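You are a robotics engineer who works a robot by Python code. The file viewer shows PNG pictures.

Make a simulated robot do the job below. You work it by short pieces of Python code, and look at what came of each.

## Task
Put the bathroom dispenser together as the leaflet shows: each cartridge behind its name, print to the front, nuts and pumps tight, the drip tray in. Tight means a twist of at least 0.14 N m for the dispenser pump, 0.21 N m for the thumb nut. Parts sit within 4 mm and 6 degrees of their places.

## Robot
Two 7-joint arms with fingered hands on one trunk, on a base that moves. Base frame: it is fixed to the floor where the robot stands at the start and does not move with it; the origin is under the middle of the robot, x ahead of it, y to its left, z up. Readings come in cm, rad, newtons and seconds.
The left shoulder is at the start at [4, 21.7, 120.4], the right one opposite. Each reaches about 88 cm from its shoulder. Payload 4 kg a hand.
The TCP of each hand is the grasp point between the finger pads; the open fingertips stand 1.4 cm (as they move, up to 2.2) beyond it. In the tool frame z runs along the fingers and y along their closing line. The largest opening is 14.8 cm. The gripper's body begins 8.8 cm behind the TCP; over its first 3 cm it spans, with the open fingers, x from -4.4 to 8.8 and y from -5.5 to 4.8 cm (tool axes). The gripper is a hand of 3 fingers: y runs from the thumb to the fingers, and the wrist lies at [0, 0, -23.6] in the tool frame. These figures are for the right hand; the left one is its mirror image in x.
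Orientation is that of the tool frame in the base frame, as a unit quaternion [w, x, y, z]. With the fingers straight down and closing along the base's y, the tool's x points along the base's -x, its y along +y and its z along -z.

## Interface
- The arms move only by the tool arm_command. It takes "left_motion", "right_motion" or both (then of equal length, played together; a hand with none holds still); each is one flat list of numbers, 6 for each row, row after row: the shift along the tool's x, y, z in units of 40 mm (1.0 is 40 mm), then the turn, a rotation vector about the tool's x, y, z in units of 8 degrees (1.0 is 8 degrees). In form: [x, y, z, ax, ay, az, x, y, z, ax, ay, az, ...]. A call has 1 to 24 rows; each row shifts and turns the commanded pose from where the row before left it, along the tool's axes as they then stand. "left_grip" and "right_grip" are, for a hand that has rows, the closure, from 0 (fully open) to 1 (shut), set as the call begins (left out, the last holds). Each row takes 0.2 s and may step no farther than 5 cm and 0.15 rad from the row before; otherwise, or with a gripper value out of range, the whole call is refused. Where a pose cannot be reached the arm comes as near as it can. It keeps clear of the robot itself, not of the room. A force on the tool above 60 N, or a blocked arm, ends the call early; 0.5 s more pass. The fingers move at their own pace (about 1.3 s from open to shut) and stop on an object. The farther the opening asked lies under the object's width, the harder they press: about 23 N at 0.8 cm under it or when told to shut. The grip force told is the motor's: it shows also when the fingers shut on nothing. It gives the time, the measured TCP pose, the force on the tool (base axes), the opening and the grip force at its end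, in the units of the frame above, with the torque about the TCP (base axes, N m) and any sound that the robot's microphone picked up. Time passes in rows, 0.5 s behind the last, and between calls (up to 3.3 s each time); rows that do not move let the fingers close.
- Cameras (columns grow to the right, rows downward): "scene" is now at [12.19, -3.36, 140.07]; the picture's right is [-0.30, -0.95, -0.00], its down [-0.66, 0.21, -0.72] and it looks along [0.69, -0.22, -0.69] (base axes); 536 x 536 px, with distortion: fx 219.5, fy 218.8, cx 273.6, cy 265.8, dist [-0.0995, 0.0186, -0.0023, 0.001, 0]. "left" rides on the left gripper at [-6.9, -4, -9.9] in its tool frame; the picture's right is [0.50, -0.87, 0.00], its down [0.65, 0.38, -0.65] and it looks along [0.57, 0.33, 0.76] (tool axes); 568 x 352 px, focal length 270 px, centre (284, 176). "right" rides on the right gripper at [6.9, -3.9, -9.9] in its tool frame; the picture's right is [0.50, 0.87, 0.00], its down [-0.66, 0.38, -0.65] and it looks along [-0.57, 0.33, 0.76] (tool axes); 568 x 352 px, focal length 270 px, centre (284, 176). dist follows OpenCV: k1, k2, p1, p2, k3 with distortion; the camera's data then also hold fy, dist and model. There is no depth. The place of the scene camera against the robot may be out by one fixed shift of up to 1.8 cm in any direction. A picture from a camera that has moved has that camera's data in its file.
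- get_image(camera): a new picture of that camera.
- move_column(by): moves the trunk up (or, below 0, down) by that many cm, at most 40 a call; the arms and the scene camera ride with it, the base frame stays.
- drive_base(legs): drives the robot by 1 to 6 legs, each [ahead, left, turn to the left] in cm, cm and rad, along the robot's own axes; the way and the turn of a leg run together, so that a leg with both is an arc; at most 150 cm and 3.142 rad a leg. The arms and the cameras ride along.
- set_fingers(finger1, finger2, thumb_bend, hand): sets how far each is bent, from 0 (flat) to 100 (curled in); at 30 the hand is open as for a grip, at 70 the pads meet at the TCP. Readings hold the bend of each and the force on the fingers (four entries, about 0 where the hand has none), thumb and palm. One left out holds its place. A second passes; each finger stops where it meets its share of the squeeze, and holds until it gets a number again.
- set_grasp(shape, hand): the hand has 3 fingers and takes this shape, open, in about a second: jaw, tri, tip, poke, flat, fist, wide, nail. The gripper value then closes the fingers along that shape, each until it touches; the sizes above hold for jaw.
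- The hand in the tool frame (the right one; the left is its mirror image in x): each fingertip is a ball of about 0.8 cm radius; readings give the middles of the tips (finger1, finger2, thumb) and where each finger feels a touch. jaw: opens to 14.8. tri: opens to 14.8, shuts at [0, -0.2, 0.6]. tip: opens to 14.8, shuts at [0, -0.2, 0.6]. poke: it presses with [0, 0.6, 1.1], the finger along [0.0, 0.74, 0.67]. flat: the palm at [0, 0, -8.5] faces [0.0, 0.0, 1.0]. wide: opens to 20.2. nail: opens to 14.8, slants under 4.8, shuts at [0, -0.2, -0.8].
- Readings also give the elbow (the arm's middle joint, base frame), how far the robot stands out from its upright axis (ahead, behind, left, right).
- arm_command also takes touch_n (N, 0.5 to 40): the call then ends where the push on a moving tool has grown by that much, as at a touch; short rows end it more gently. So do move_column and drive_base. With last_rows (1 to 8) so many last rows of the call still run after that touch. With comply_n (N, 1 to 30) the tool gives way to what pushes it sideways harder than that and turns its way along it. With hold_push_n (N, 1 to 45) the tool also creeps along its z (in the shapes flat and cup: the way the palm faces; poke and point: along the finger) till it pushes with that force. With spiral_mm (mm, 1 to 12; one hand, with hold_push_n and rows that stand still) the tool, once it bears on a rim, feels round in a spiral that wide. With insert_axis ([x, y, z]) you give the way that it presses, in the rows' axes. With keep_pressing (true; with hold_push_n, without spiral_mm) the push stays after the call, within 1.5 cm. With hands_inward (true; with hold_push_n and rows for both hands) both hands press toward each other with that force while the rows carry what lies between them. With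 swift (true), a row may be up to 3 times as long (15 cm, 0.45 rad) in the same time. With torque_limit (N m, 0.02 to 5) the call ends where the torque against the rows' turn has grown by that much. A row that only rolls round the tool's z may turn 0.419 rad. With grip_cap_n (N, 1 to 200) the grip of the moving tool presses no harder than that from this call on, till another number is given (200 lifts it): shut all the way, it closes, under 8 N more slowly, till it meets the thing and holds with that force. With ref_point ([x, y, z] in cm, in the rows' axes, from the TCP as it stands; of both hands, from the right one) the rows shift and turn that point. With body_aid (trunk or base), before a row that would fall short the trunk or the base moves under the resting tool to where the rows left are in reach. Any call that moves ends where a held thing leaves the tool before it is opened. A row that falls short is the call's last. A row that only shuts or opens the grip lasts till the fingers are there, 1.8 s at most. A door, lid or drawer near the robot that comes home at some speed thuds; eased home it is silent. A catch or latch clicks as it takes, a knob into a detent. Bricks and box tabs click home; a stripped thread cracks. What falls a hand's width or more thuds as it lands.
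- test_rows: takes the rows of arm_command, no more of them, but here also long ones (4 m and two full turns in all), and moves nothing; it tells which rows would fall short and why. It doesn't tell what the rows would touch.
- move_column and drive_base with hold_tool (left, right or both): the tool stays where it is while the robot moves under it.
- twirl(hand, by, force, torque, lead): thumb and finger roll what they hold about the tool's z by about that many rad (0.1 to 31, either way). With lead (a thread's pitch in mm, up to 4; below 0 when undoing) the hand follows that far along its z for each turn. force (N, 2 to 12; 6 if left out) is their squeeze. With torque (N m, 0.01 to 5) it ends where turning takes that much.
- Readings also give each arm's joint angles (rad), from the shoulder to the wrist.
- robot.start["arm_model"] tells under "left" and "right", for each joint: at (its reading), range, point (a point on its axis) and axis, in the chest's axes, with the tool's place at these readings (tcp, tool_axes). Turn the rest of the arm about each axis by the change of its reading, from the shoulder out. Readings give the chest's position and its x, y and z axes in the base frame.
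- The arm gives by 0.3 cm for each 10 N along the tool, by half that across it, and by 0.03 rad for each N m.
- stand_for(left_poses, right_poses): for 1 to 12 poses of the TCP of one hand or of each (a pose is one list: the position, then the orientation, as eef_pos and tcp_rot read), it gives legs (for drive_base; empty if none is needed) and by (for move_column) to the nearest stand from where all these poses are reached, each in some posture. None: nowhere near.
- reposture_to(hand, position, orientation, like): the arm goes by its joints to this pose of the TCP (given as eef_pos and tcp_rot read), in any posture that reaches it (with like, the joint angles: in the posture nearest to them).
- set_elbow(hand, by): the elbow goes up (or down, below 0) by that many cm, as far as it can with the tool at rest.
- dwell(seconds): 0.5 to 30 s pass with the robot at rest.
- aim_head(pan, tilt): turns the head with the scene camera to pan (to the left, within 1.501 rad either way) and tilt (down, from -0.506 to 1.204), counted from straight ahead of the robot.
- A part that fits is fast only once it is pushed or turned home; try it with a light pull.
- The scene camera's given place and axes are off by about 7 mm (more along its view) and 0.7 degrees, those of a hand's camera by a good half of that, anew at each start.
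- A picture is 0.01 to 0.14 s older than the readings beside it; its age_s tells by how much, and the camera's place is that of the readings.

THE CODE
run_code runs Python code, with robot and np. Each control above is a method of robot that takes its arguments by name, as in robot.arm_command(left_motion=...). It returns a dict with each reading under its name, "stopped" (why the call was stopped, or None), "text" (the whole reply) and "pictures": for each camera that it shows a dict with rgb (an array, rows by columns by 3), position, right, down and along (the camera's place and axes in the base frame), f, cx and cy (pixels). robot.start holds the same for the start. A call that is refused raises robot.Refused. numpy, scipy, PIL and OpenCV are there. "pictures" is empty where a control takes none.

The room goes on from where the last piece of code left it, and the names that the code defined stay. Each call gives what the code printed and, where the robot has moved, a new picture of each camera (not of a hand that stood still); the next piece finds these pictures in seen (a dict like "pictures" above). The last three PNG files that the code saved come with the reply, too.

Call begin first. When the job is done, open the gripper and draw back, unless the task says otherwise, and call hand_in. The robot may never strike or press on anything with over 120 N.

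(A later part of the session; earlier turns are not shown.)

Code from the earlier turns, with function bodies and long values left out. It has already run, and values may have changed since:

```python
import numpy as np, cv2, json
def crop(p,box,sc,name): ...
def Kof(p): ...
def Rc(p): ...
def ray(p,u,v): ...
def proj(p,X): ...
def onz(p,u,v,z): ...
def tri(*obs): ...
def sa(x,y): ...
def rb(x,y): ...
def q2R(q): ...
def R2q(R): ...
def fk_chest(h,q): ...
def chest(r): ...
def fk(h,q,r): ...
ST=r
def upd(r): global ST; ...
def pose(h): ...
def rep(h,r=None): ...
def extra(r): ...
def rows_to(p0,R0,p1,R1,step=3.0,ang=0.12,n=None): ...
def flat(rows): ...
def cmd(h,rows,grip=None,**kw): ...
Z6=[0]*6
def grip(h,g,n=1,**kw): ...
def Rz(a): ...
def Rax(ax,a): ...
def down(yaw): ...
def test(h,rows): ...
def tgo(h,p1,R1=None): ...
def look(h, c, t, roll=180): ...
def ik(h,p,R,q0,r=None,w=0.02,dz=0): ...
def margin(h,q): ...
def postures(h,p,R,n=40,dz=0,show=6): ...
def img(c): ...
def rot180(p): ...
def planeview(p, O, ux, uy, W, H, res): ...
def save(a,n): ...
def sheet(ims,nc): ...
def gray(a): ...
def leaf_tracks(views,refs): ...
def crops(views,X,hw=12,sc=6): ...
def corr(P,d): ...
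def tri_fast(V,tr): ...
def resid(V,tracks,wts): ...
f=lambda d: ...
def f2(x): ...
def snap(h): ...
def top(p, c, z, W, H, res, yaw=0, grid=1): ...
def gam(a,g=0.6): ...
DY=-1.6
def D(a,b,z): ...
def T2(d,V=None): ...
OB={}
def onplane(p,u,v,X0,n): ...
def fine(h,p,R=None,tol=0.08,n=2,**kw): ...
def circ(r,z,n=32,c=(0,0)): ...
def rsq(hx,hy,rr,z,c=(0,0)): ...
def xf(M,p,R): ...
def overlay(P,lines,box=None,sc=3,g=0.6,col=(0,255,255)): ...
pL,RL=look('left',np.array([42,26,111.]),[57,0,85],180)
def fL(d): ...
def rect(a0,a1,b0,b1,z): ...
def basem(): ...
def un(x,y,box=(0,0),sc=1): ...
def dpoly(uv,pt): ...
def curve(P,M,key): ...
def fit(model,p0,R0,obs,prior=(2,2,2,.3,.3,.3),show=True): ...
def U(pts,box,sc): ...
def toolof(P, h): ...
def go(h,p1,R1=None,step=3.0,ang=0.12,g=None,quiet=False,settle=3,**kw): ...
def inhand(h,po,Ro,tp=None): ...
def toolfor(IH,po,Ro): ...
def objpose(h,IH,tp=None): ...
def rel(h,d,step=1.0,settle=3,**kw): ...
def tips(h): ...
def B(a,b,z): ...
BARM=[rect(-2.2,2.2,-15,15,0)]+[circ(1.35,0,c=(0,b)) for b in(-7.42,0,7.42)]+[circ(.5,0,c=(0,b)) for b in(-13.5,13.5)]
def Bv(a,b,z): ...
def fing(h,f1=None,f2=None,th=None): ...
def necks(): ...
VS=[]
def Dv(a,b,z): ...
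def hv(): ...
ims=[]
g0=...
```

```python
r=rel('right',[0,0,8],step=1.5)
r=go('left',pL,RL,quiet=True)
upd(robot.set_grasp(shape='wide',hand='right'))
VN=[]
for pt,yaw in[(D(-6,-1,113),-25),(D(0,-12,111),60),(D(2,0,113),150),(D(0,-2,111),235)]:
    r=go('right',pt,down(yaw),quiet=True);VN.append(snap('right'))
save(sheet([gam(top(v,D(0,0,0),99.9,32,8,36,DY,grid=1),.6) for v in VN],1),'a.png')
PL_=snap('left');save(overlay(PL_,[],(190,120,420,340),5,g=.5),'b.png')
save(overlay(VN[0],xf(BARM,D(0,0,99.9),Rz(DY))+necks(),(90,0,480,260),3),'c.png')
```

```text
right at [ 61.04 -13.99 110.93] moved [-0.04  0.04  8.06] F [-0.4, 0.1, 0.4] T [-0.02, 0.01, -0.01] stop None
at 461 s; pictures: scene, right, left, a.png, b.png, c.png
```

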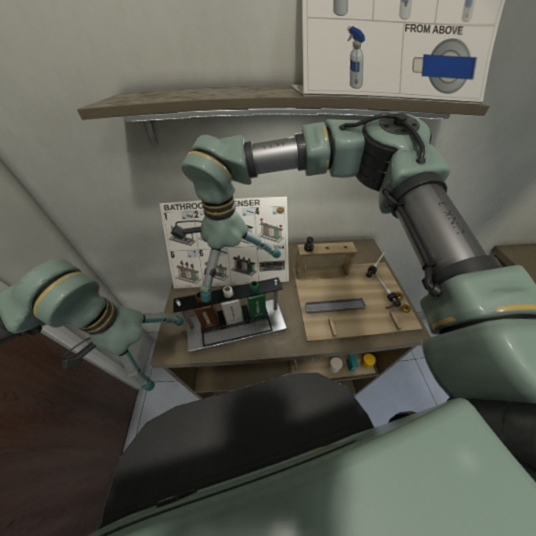

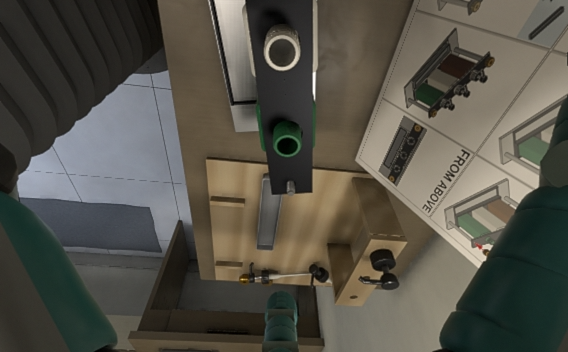

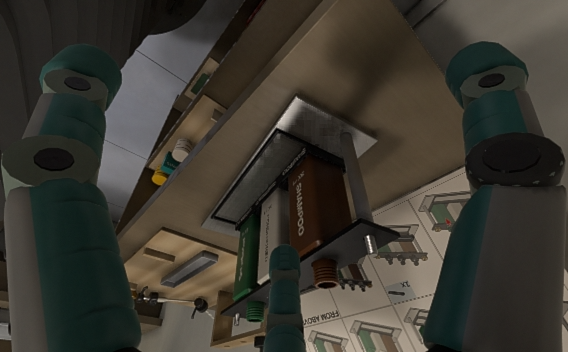

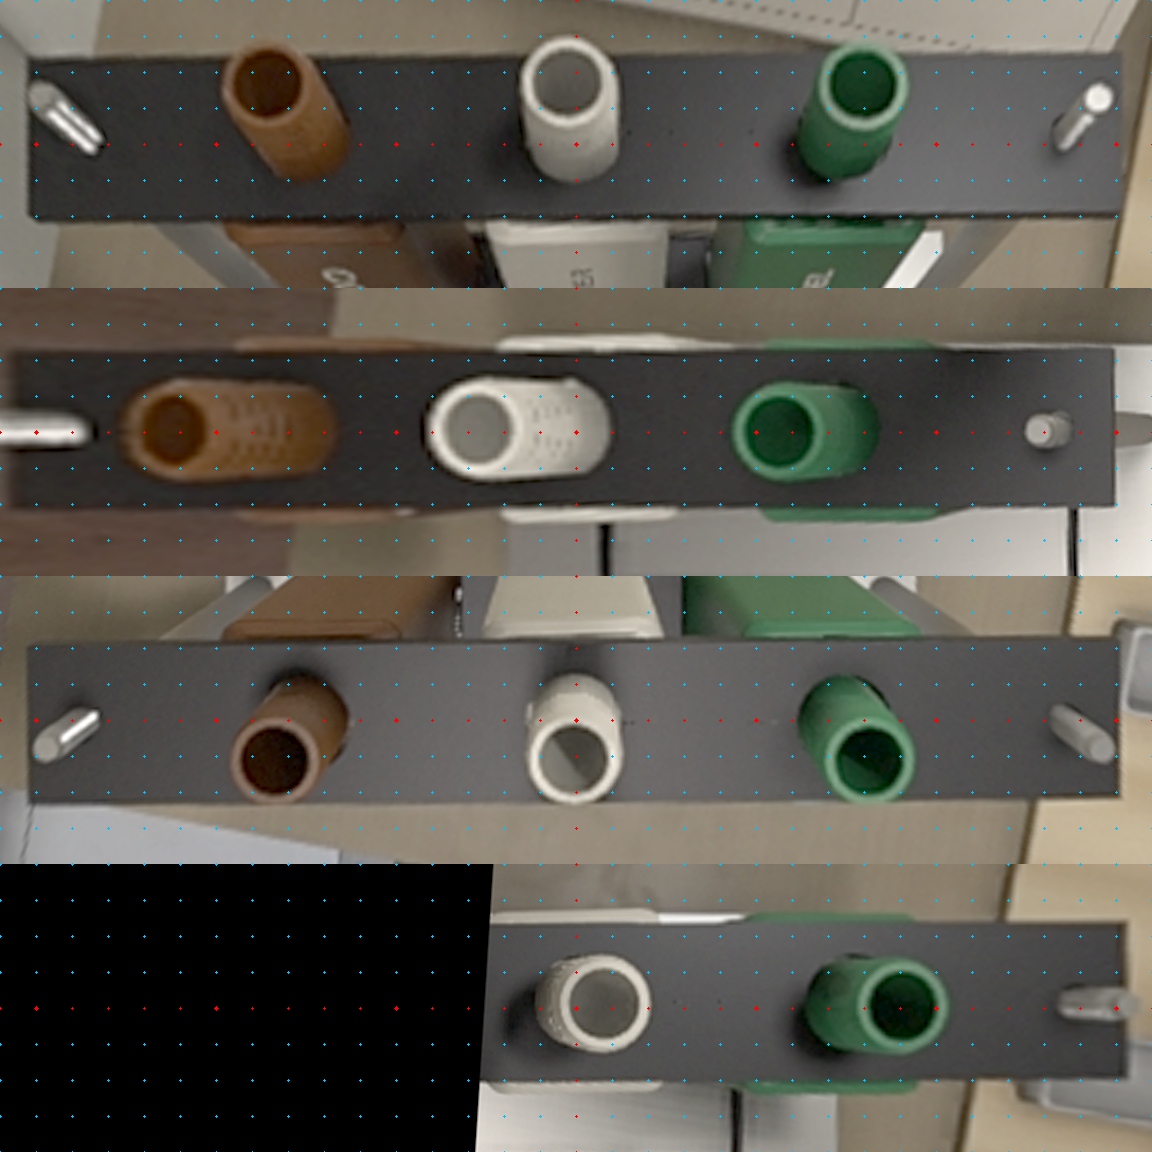

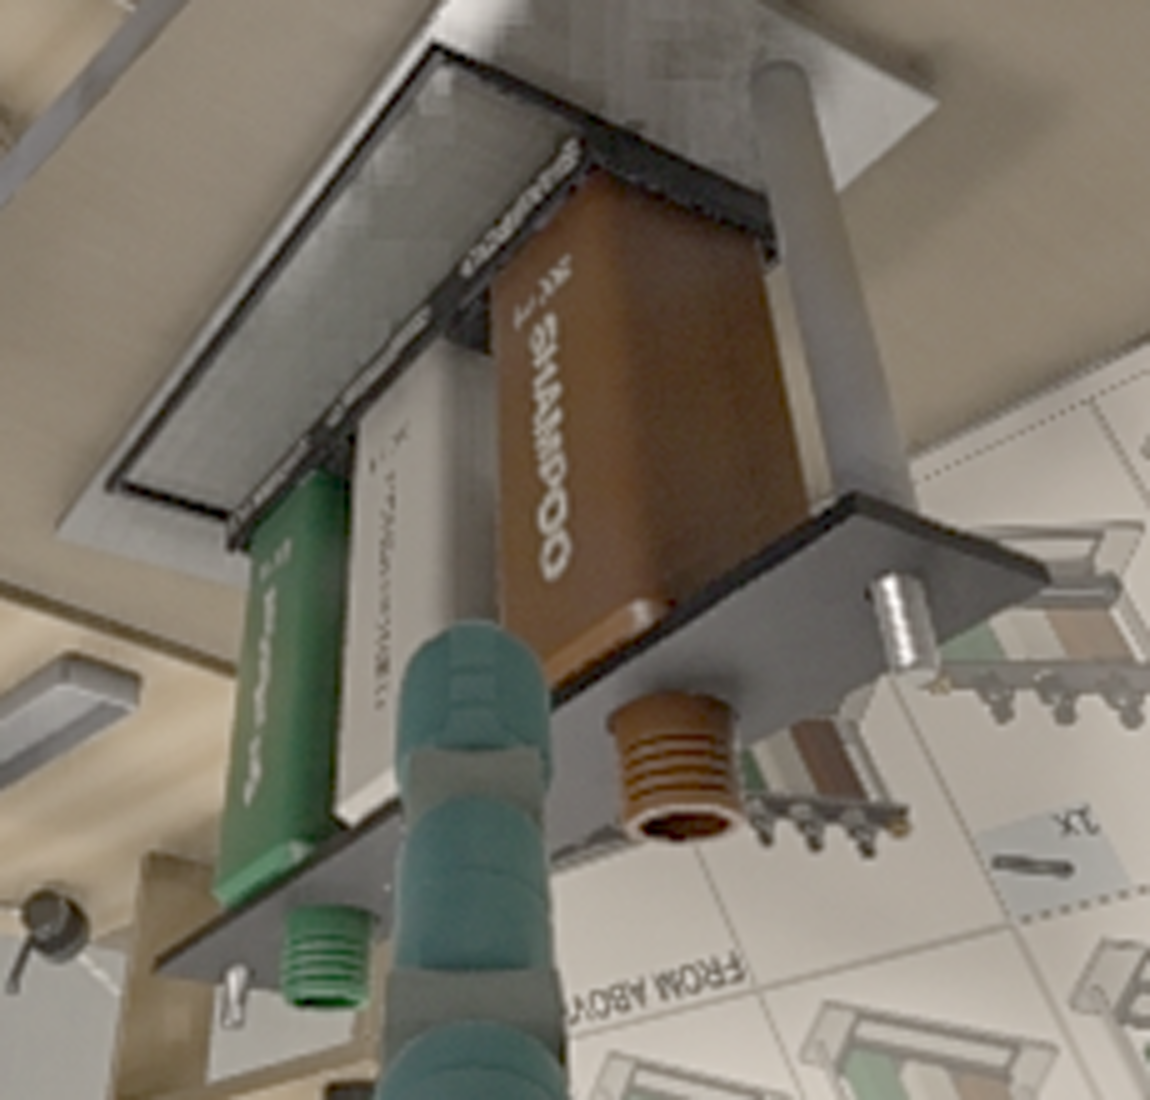

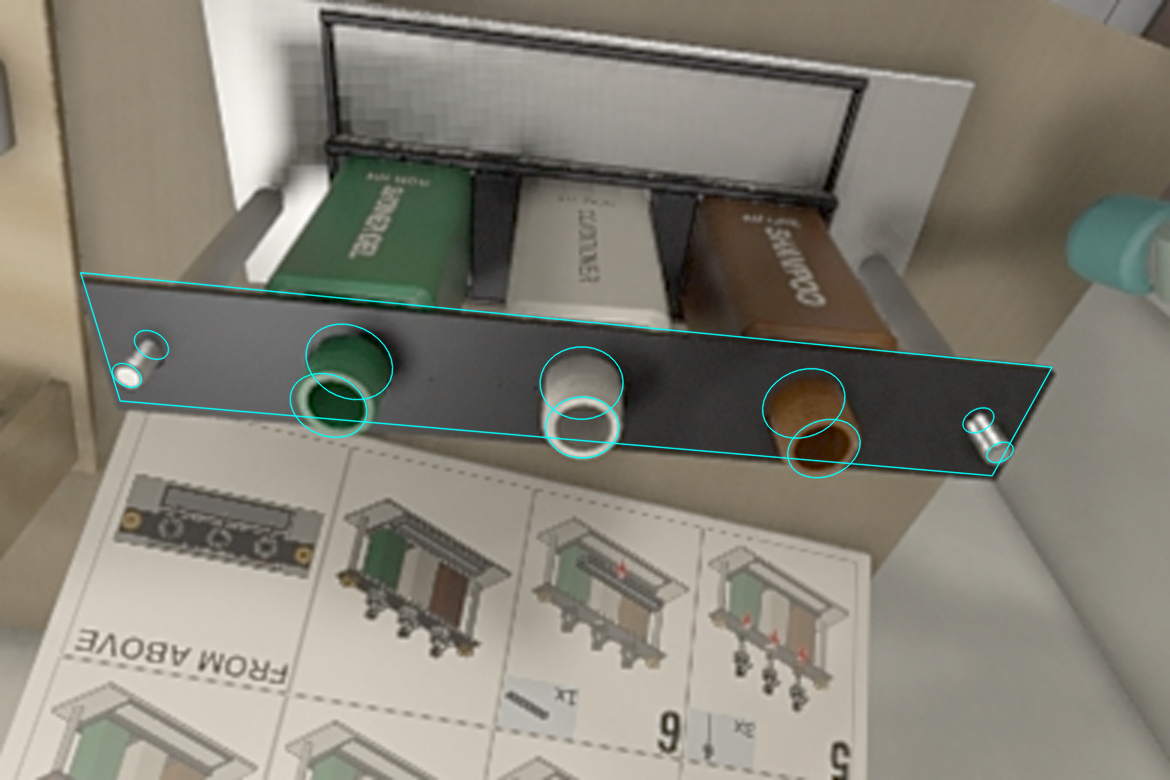

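```python
upd(robot.set_grasp(shape='tip',hand='right'))
r=go('right',[50,-30,110],down(150),quiet=True,g=0.72,grip_cap_n=20)
r=go('right',[43.85,-56.38,100],down(68),quiet=True)
r=go('right',[43.85,-56.38,93],down(68),step=1.5);tips('right')
P=snap('right')
NUT=[circ(1.4,0),circ(.4,0),circ(1.4,-1.5)]
save(np.hstack([gam(top(P,OB['nut1'],88.87,12,12,50),.7),overlay(P,xf(NUT,OB['nut1'],np.eye(3)),(184,0,384,200),3)]),'a.png')
```

```text
right at [ 43.96 -56.31  93.21] err [0.11 0.07 0.21] ang 0.2 F [-0.4, 0.4, 0.4] w 4.23 q [1.464, 1.511, -1.838, 1.686, -2.03, 1.422, 0.161] el [17.79, -57.75, 127.26] stop None
tips r [2.87 2.83 2.9 ] z [0.6  0.65 0.64] ff [0.0, 0.0, 0.1, 0.0, 0.1, 0.0] w 4.23 F [-0.4, 0.4, 0.4]
at 472 s; pictures: scene, right, a.png
```

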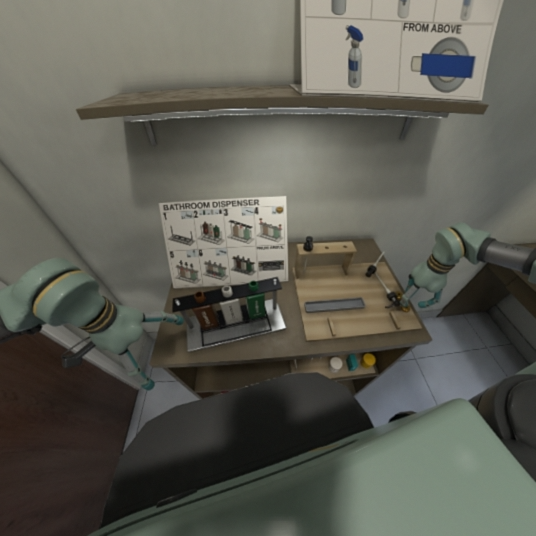

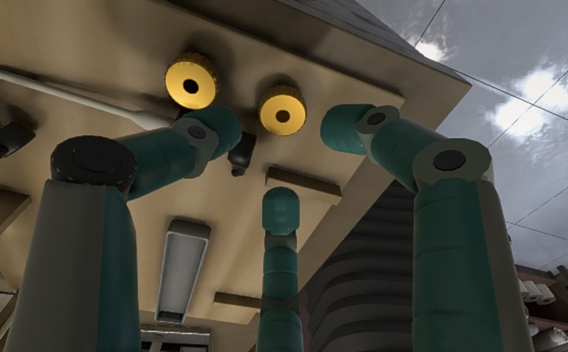

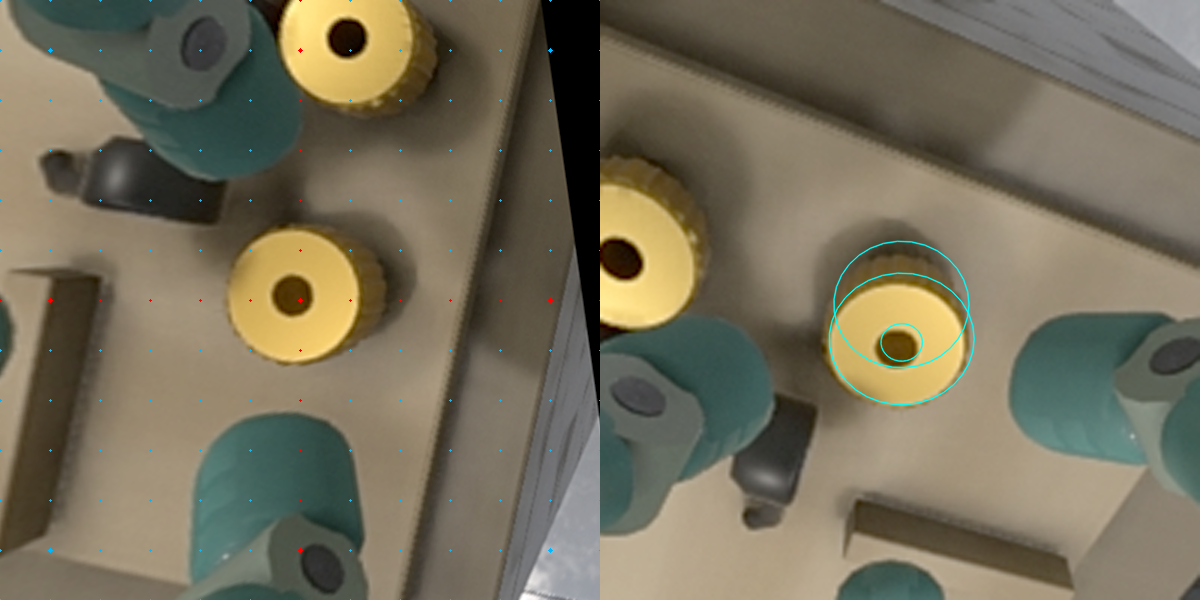

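```python
N1=np.array([43.92,-56.28,88.85])
grip('right',0.77);tips('right')
r=go('right',[43.92,-56.28,90.5],down(68),step=0.8,touch_n=3)
r=go('right',[43.92,-56.28,88.9],down(68),step=0.3,touch_n=3);tips('right')
if not r['stopped']:
    grip('right',1.0,grip_cap_n=5);tips('right')
    grip('right',1.0,n=4,grip_cap_n=10);tips('right');print(ST.get('right_touch'))
    r=rel('right',[0,0,4],step=0.6);tips('right');print(ST.get('right_touch'))
P=snap('right');tp=toolof(P,'right')
save(overlay(P,xf(NUT,tp[0],np.eye(3)),(214,100,354,230),7),'a.png')
```

```text
tips r [1.91 1.97 2.16] z [0.44 0.35 0.61] ff [0.0, 0.1, 0.0, 0.1, 0.1, 0.0] w 3.35 F [-0.3, -0.2, -0.3]
right at [ 43.74 -56.14  90.51] err [-0.18  0.14  0.01] ang 0.2 F [-0.1, -0.4, 0.2] w 3.28 q [1.401, 1.489, -1.861, 1.662, -2.0, 1.316, 0.202] el [18.68, -57.76, 126.72] stop None
right at [ 44.02 -56.47  88.87] err [ 0.1  -0.19 -0.03] ang 0.4 F [0.7, 0.1, 0.0] w 3.28 q [1.368, 1.457, -1.89, 1.621, -1.974, 1.236, 0.222] el [19.47, -57.57, 126.74] stop None
tips r [2.49 2.48 2.49] z [0.62 0.59 0.55] ff [0.0, 0.0, 0.0, 0.0, 0.1, 0.1] w 3.28 F [0.7, 0.1, 0.0]
tips r [2.   2.02 1.87] z [0.63 0.62 0.61] ff [4.6, 4.2, 0.1, 0.0, 4.5, 0.0] w 2.18 F [-1.0, -0.3, 0.2]
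tips r [1.91 2.02 1.89] z [0.65 0.62 0.65] ff [8.4, 8.4, 0.0, 0.0, 8.8, 0.1] w 2.21 F [0.1, -0.7, 0.1]
[[1.19, 0.67, 0.49], [-1.3, 0.57, 0.57], [-0.02, -1.3, 0.55]]
right at [ 44.04 -56.38  92.74] moved [0.01 0.09 3.88] F [0.6, 0.5, -0.9] T [-0.02, 0.0, 0.0] stop None
tips r [1.92 1.91 1.89] z [0.64 0.62 0.65] ff [9.1, 8.4, 0.0, 0.0, 9.8, 0.0] w 2.21 F [0.6, 0.5, -0.9]
[[1.32, 0.49, 0.64], [-1.2, 0.62, 0.53], [-0.06, -1.28, 0.65]]
at 480 s; pictures: scene, right, a.png
```

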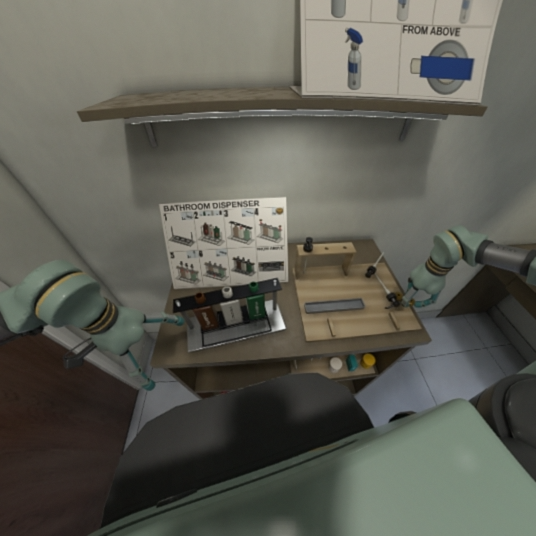

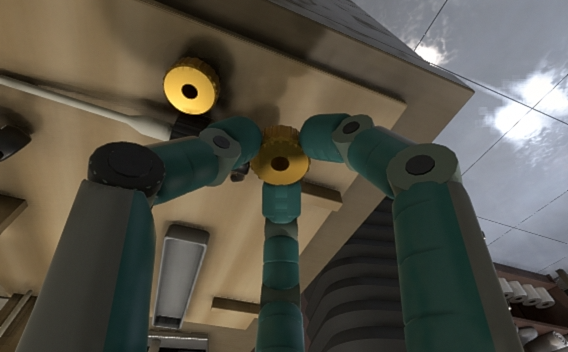

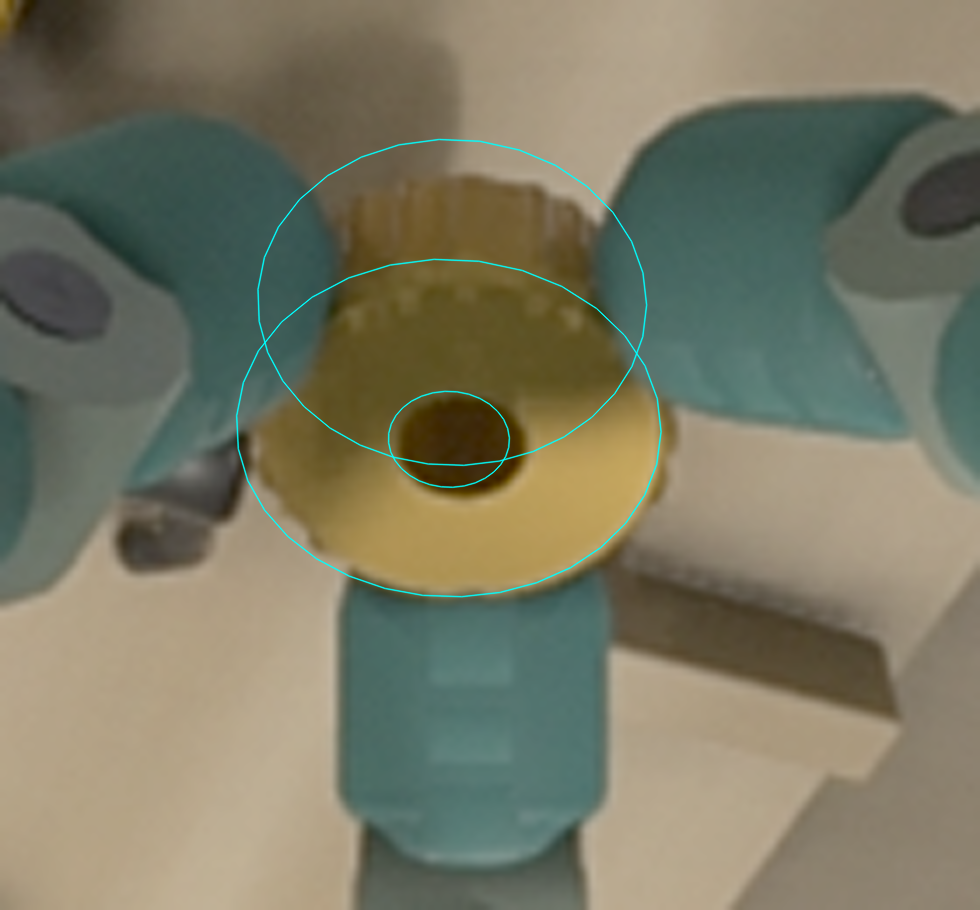

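```python
IHN=np.array([0.06,0.1,0.0])
def nutpose(b,z,yaw):
    R=down(yaw);return D(0,b,z)-R@IHN,R
r=go('right',[44,-56,108],down(68),quiet=True)
p,R=nutpose(-13.5,108,-1.6);r=go('right',p,R,quiet=True)
p,R=nutpose(-13.5,106,-1.6);r=go('right',p,R,step=0.7);tips('right')
def studview(b):
    P=snap('right');tp=toolof(P,'right');c=tp[0]+tp[1]@IHN
    print('nut',c,'stud',D(0,b,101.8))
    return P,np.hstack([overlay(P,xf(NUT[:2],c,np.eye(3))+necks(),(224,70,344,200),5),gam(top(P,np.r_[c[:2],0],101.8,5,6.5,100,DY),.6)])
P,a=studview(-13.5);save(a,'a.png')
```

```text
right at [ 57.8  -15.19 106.09] err [ 0.09 -0.13  0.09] ang 0.2 F [0.2, 0.0, 0.2] w 2.22 q [1.429, 0.592, -1.347, 1.819, -2.409, 2.161, 2.053] el [44.5, -40.02, 125.53] stop None
tips r [1.86 1.9  1.8 ] z [0.61 0.54 0.64] ff [7.7, 8.7, 0.0, 0.0, 10.5, 0.1] w 2.22 F [0.2, 0.0, 0.2]
nut [ 57.66 -15.05 106.08] stud [ 57.65 -14.95 101.8 ]
at 489 s; pictures: scene, right, a.png
```

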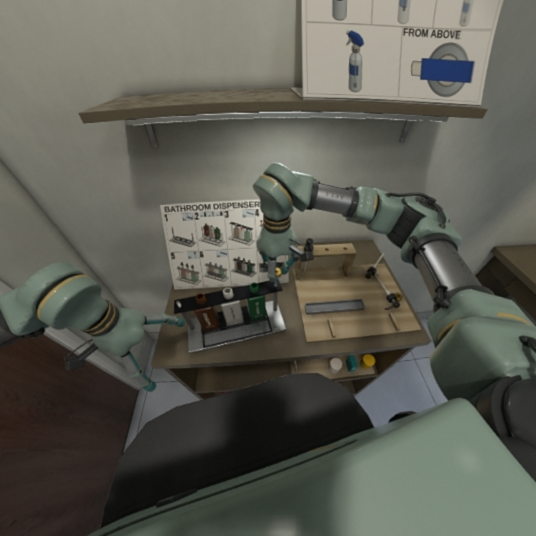

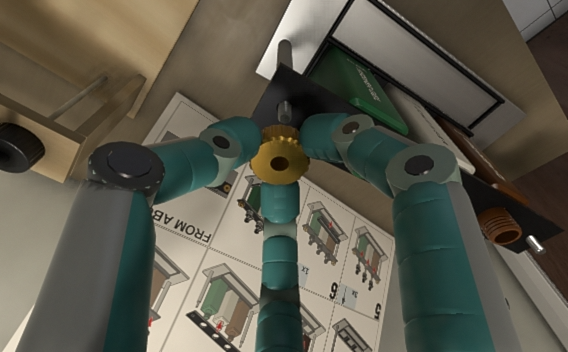

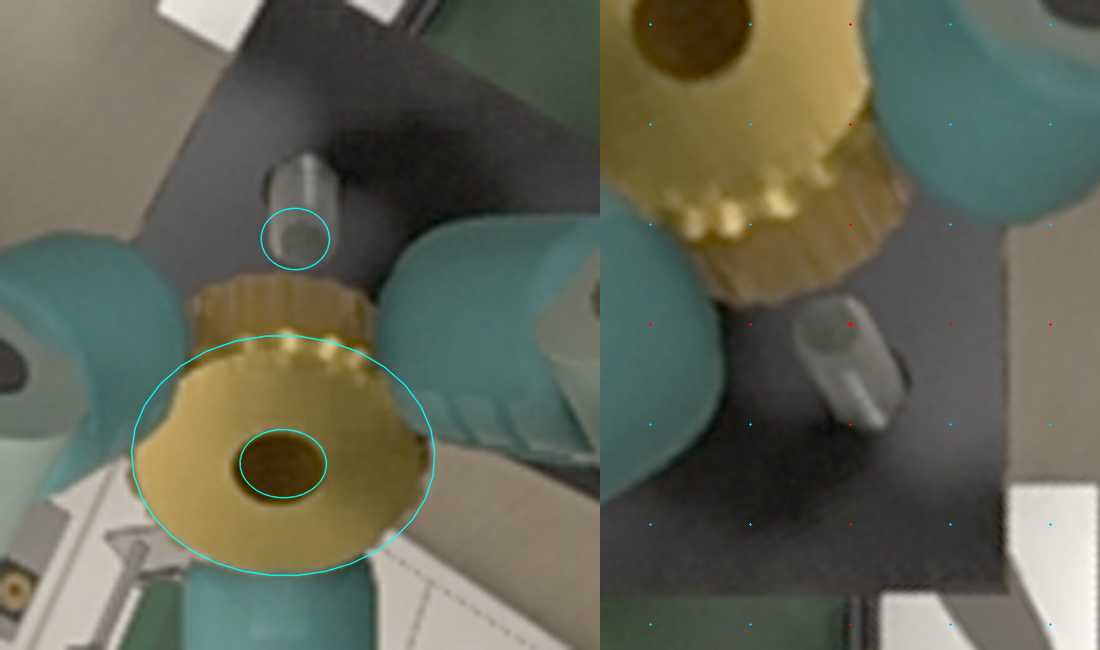

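```python
r=rel('right',[-0.02,0.2,-1.0],step=0.3)
P,a=studview(-13.5);save(a,'a.png')
r=rel('right',[0,0,-3.0],step=0.12,touch_n=3,settle=0);tips('right')
P,a=studview(-13.5);save(a,'b.png')
```

```text
right at [ 57.64 -14.76 104.83] moved [-0.16  0.43 -1.26] F [0.2, 0.4, 0.0] T [0.0, -0.01, -0.01] stop None
nut [ 57.6  -14.87 104.92] stud [ 57.65 -14.95 101.8 ]
Traceback (most recent call last):
  File "code63", line 4, in <module>
    r=rel('right',[0,0,-3.0],step=0.12,touch_n=3,settle=0);tips('right')
  File "code27", line 4, in rel
    r=cmd(h,rows,**kw);print(h,'at',pose(h)[0],'moved',pose(h)[0]-p,'F',r[h+'_force'],'T',r[h+'_ft_torque'],'stop',r['stopped']);extra(r);return r
  File "code5", line 27, in cmd
    return upd(robot.arm_command(**a,**kw))
               ~~~~~~~~~~~~~~~~~^^^^^^^^^^
Refused: motion must be a list of 6 to 144 entries
at 490 s; pictures: scene, right, a.png
```

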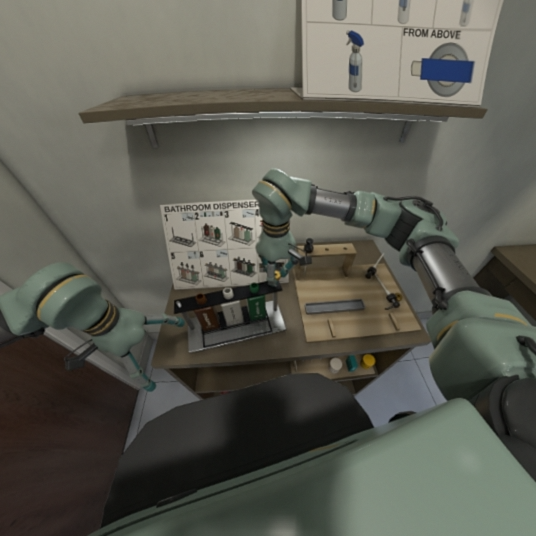

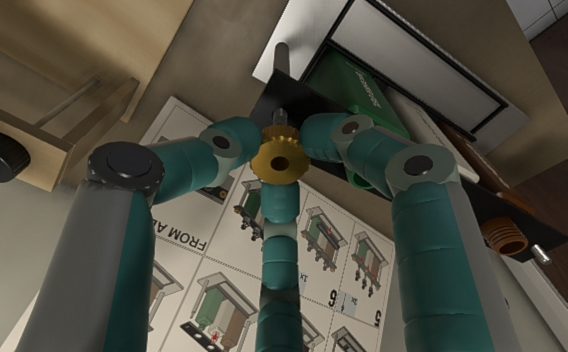

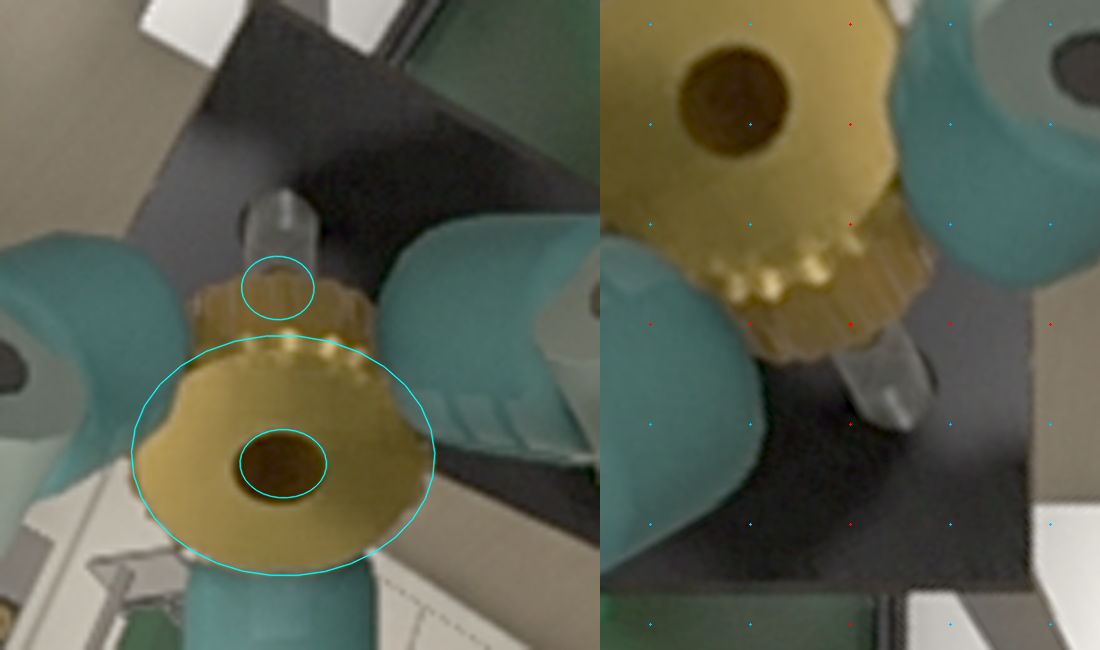

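```python
def rel(h,d,step=1.0,settle=3,**kw):
    p,R=pose(h);rows=rows_to(p,R,p+np.array(d,float),R,step)+[Z6]*settle
    for i in range(0,len(rows),24):
        r=cmd(h,rows[i:i+24],**kw)
        if r['stopped']:break
    print(h,'at',pose(h)[0],'moved',pose(h)[0]-p,'F',r[h+'_force'],'T',r[h+'_ft_torque'],'stop',r['stopped']);extra(r);return r
r=rel('right',[0.02,-0.03,-2.8],step=0.12,touch_n=3,settle=0);tips('right')
P,a=studview(-13.5);save(a,'a.png')
r=cmd('right',[Z6]*4,hold_push_n=6,spiral_mm=3);rep('right');extra(r);tips('right')
P,a=studview(-13.5);save(a,'b.png')
```

```text
right at [ 57.7  -14.86 102.21] moved [ 0.06 -0.1  -2.62] F [-1.0, 0.0, -1.1] T [0.01, 0.0, 0.01] stop stopped in row 24 (right hand): the force on the tool changed by as much as was asked; the commanded pose now lies on the row's line, as far along as the tool got
tips r [1.87 1.9  1.96] z [0.58 0.61 0.57] ff [9.0, 9.0, 0.0, 0.0, 11.0, 0.1] w 2.29 F [-1.0, 0.0, -1.1]
nut [ 57.64 -14.87 102.35] stud [ 57.65 -14.95 101.8 ]
right t 512.6 pos [57.75, -14.84, 102.13] q [0.001, 0.015, 1.0, 0.0] F [-2.2, -1.7, 7.9] T [-0.03, 0.02, 0.02] w 2.28 gf 9.5 ff [8.2, 8.3, 0.0, 0.1, 12.6, 0.1] stop: None
tips r [1.84 1.88 1.89] z [0.59 0.54 0.67] ff [8.2, 8.3, 0.0, 0.1, 12.6, 0.1] w 2.28 F [-2.2, -1.7, 7.9]
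nut [ 57.66 -14.86 102.17] stud [ 57.65 -14.95 101.8 ]
at 513 s; pictures: scene, right, a.png, b.png
```

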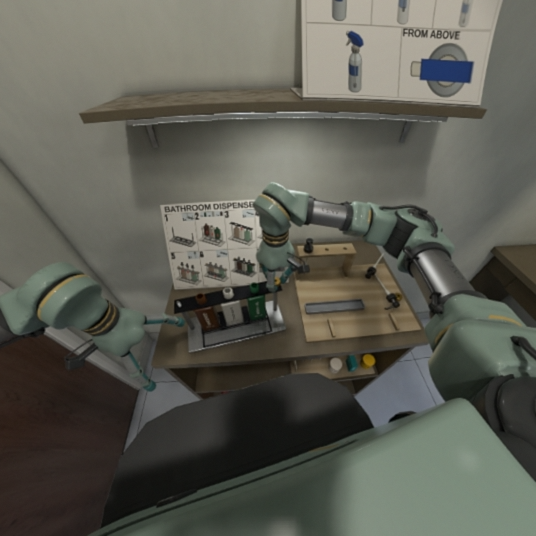

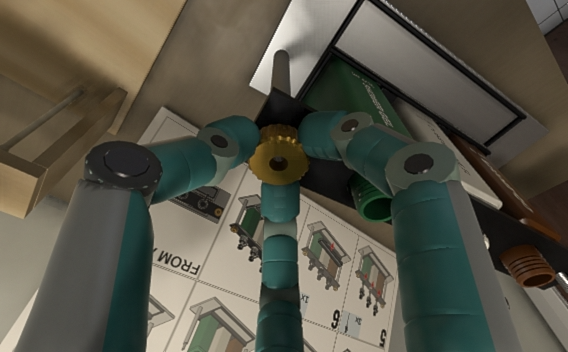

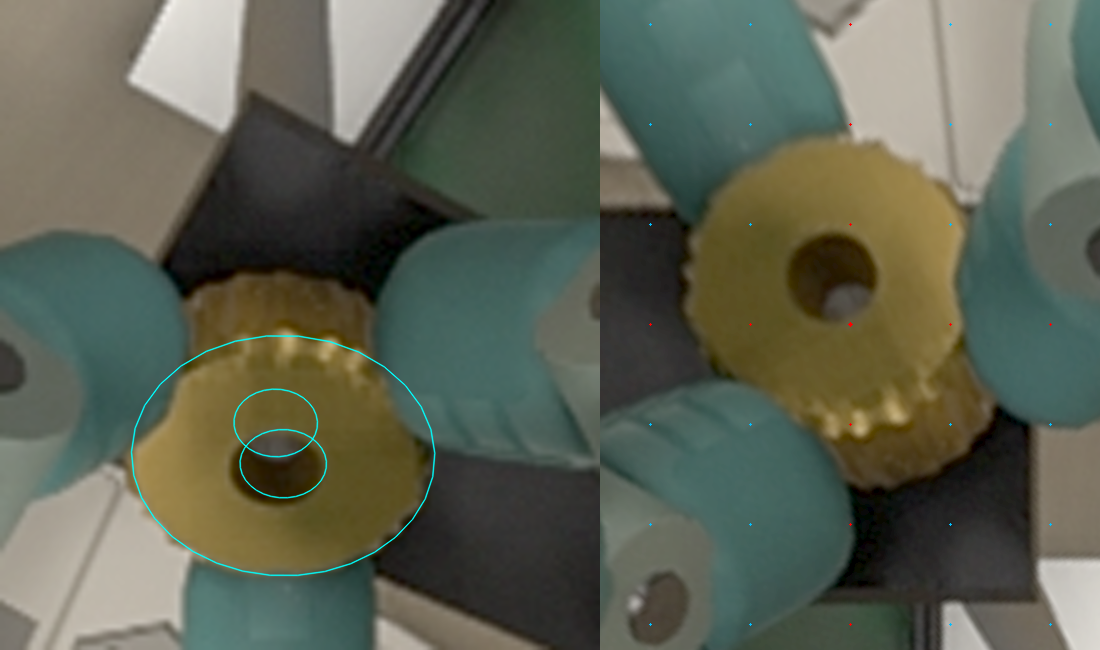

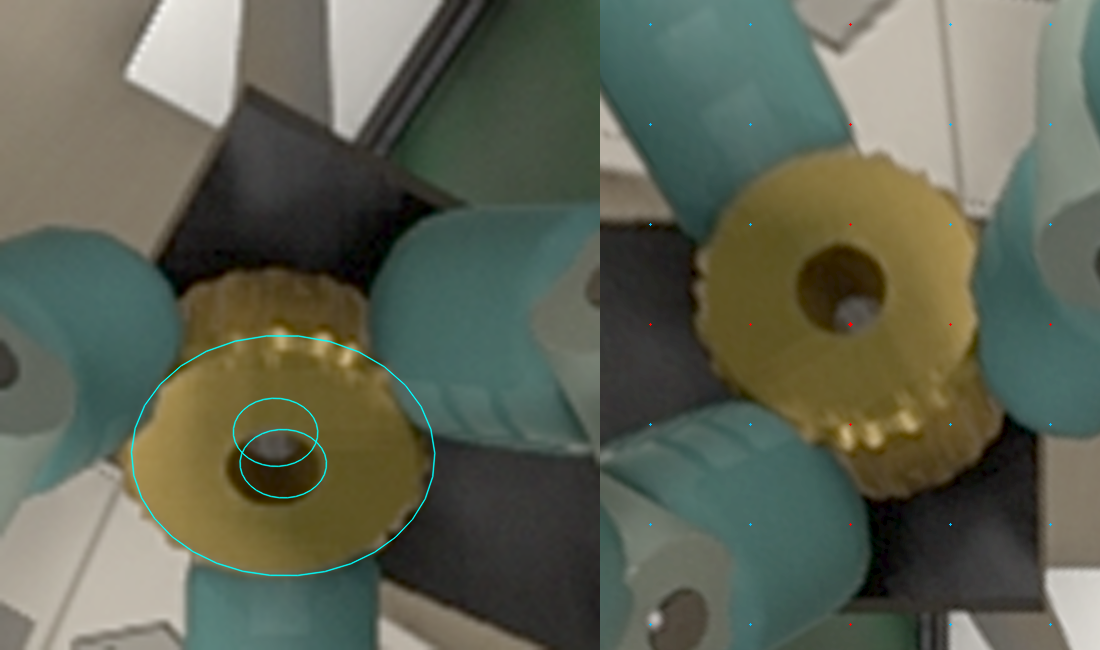

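```python
print([ (k,v) for k,v in r.items() if not k.startswith(('left','right')) and k not in('text','pictures')]);print([k for k in r if k.startswith('right')])
KNOWN=set(['stopped','text','pictures','time','trunk travel left (down, up)','robot x, y, heading','stands out','chest position','chest axes','head pan, tilt'])
KN2=('eef_pos','tcp_rot','force','ft_torque','grip_width','finger_force','shape','bend','finger forces','fingertips','joint angles','elbow','touch','mean force')
def extra(r):
    for l in r['text'].split('\n'):
        k=l.split(':')[0]
        if k in KNOWN or (k.split('_',1)[0] in('left','right') and k.split('_',1)[-1] in KN2): continue
        print('  >',l)
extra(r)
r=rel('right',[0,0,0.1],step=0.1)
r=upd(robot.twirl(hand='right',by=6.3,force=7,torque=0.15,lead=1.25));rep('right');extra(r);tips('right');print(r['right_joint angles'])
P,a=studview(-13.5);save(a,'b.png')
```

```text
[('stopped', None), ('time', 512.6), ('the right tool went since the first touch', [0.09, 0.06, -0.04]), ('trunk travel left (down, up)', [-46.2, 4.3]), ('robot x, y, heading', [8.95, -0.42, -0.001]), ('stands out', [54.6, 27.6, 55.0, 46.1]), ('chest position', [9.43, -0.07, 129.23]), ('chest axes', [[1.0, -0.0019, -0.0035], [0.0019, 1.0, -0.0004], [0.0035, 0.0004, 1.0]]), ('head pan, tilt', [-0.3, 0.799])]
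['right_eef_pos', 'right_tcp_rot', 'right_force', 'right_mean force', 'right_ft_torque', 'right_grip_width', 'right_finger_force', 'right_shape', 'right_bend', 'right_finger forces', 'right_fingertips', 'right_touch', 'right_joint angles', 'right_elbow', "right joints allow a turn about the tool's z of"]
  > right joints allow a turn about the tool's z of: [1.222, -5.411]
  > the right tool went since the first touch: [0.09, 0.06, -0.04]
right at [ 57.74 -14.85 102.15] moved [-0.01 -0.01  0.02] F [-2.0, 0.3, 4.9] T [0.01, 0.07, -0.01] stop None
  > right joints allow a turn about the tool's z of: [1.222, -5.411]
right t 540.5 pos [57.67, -14.82, 102.06] q [-0.002, 0.021, 1.0, -0.005] F [0.1, -0.4, 0.1] T [0.01, -0.01, 0.0] w 3.03 gf 0.1 ff [0.2, 0.1, 0.0, 0.1, 0.0, 0.0] stop: None
  > fingers rolled: 6.301
  > strokes: 3
tips r [2.34 2.38 2.4 ] z [0.55 0.6  0.54] ff [0.2, 0.1, 0.0, 0.1, 0.0, 0.0] w 3.03 F [0.1, -0.4, 0.1]
[1.396, 0.586, -1.428, 1.806, -2.388, 2.037, 2.131]
nut [ 57.61 -14.75 102.04] stud [ 57.65 -14.95 101.8 ]
at 541 s; pictures: scene, right, b.png
```

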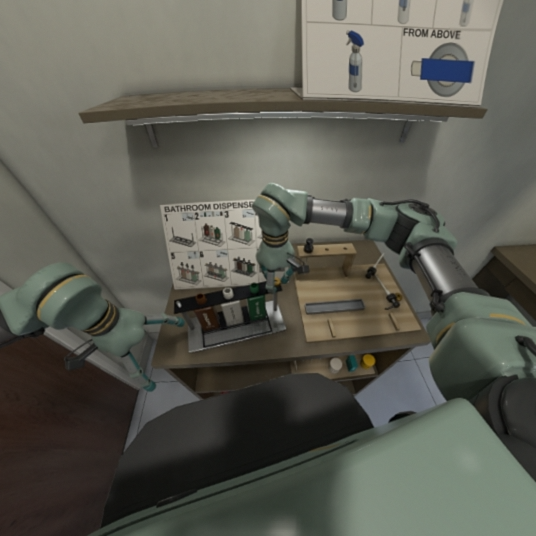

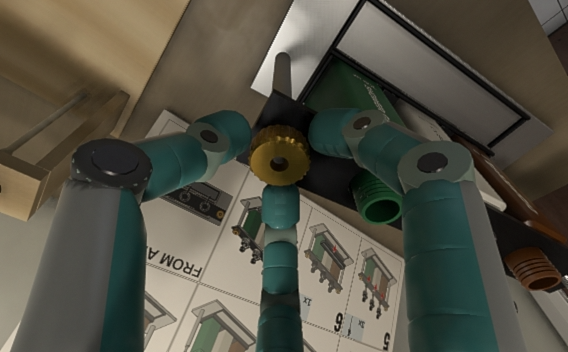

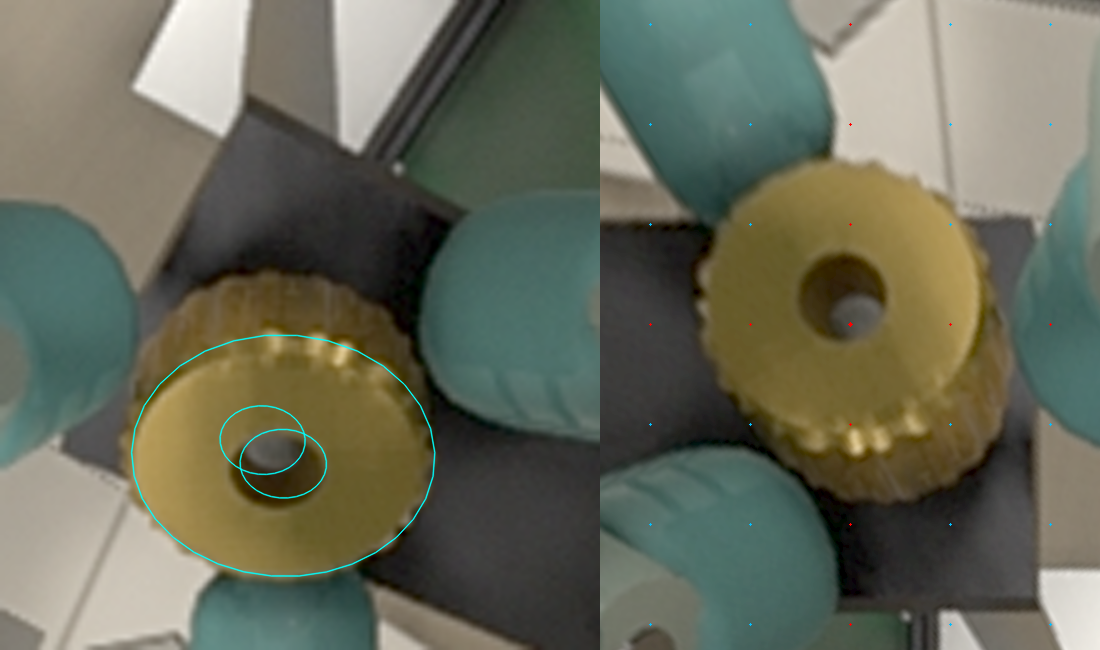

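```python
r=rel('right',[0,-0.05,0.2],step=0.1)
ims=[]
for k in range(3):
    r=upd(robot.twirl(hand='right',by=12.6,force=7,torque=0.15,lead=1.25));rep('right');extra(r)
    P,a=studview(-13.5);ims.append(a[:,600:])
    if r['stopped'] or r.get('fingers rolled',0)<12: break
save(np.hstack(ims),'b.png')
```

```text
right at [ 57.66 -14.93 102.14] moved [-0.01 -0.11  0.08] F [0.1, 0.0, 0.7] T [-0.01, 0.0, 0.02] stop None
  > right joints allow a turn about the tool's z of: [1.222, -5.411]
right t 590.1 pos [57.79, -15.01, 101.68] q [-0.006, 0.042, 0.999, -0.008] F [0.5, 1.0, -0.9] T [0.04, -0.03, 0.02] w 3.07 gf 0.1 ff [0.0, 0.0, 0.1, 0.1, 0.0, 0.1] stop: None
  > fingers rolled: 12.601
  > strokes: 5
nut [ 57.73 -14.97 101.74] stud [ 57.65 -14.95 101.8 ]
right t 614.5 pos [57.39, -14.96, 101.68] q [0.011, 0.829, -0.56, 0.001] F [-0.1, 0.5, -0.3] T [0.0, 0.02, -0.04] w 3.41 gf 0.0 ff [0.0, 0.0, 0.1, 0.0, 0.0, 0.0] stop: the twist at the wrist rose to the torque asked for
  > fingers rolled: 2.042
  > strokes: 3
nut [ 57.41 -15.07 101.61] stud [ 57.65 -14.95 101.8 ]
at 614 s; pictures: scene, right, b.png
```

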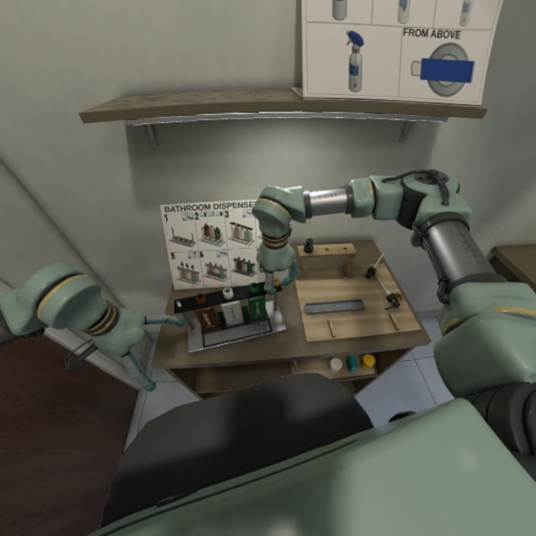

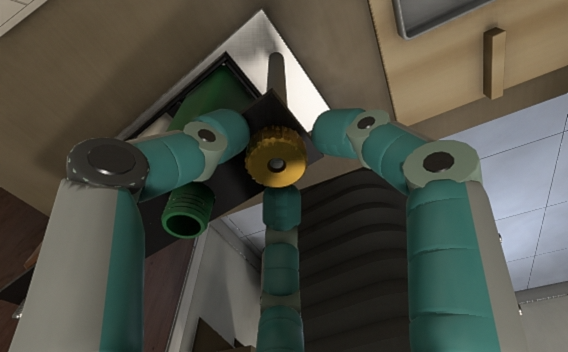

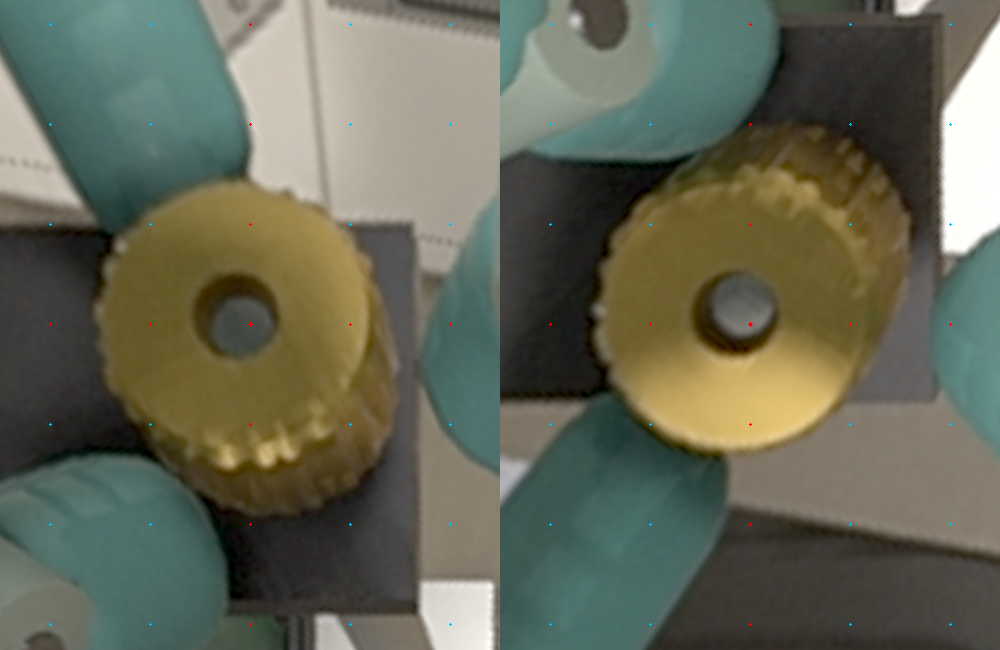

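```python
r=rel('right',[0,0,6],step=1.5)
grip('right',0.0)
r=go('right',D(-6,-24,108),down(20),quiet=True)
c=D(-11,-30,105.5);p,R=look('right',c,D(0,-11,95),180);print(p,R[:,2]);tgo('right',p,R)
PL_=snap('left');save(overlay(PL_,[],(205,290,285,345),12,g=.5),'b.png')
```

```text
right at [ 57.48 -15.04 107.56] moved [ 0.09 -0.08  5.88] F [0.4, 0.0, -0.2] T [-0.03, 0.03, 0.01] stop None
  > right joints allow a turn about the tool's z of: [3.316, -3.316]
[ 52.14 -21.63  99.57] [ 0.21  0.34 -0.92]
every row is in reach
right fingertips at the last pose, as now bent (base frame): [[44.1, -20.9, 97.4], [56.1, -15.0, 102.3], [56.2, -28.3, 97.3]]
at 622 s; pictures: scene, right, b.png
```

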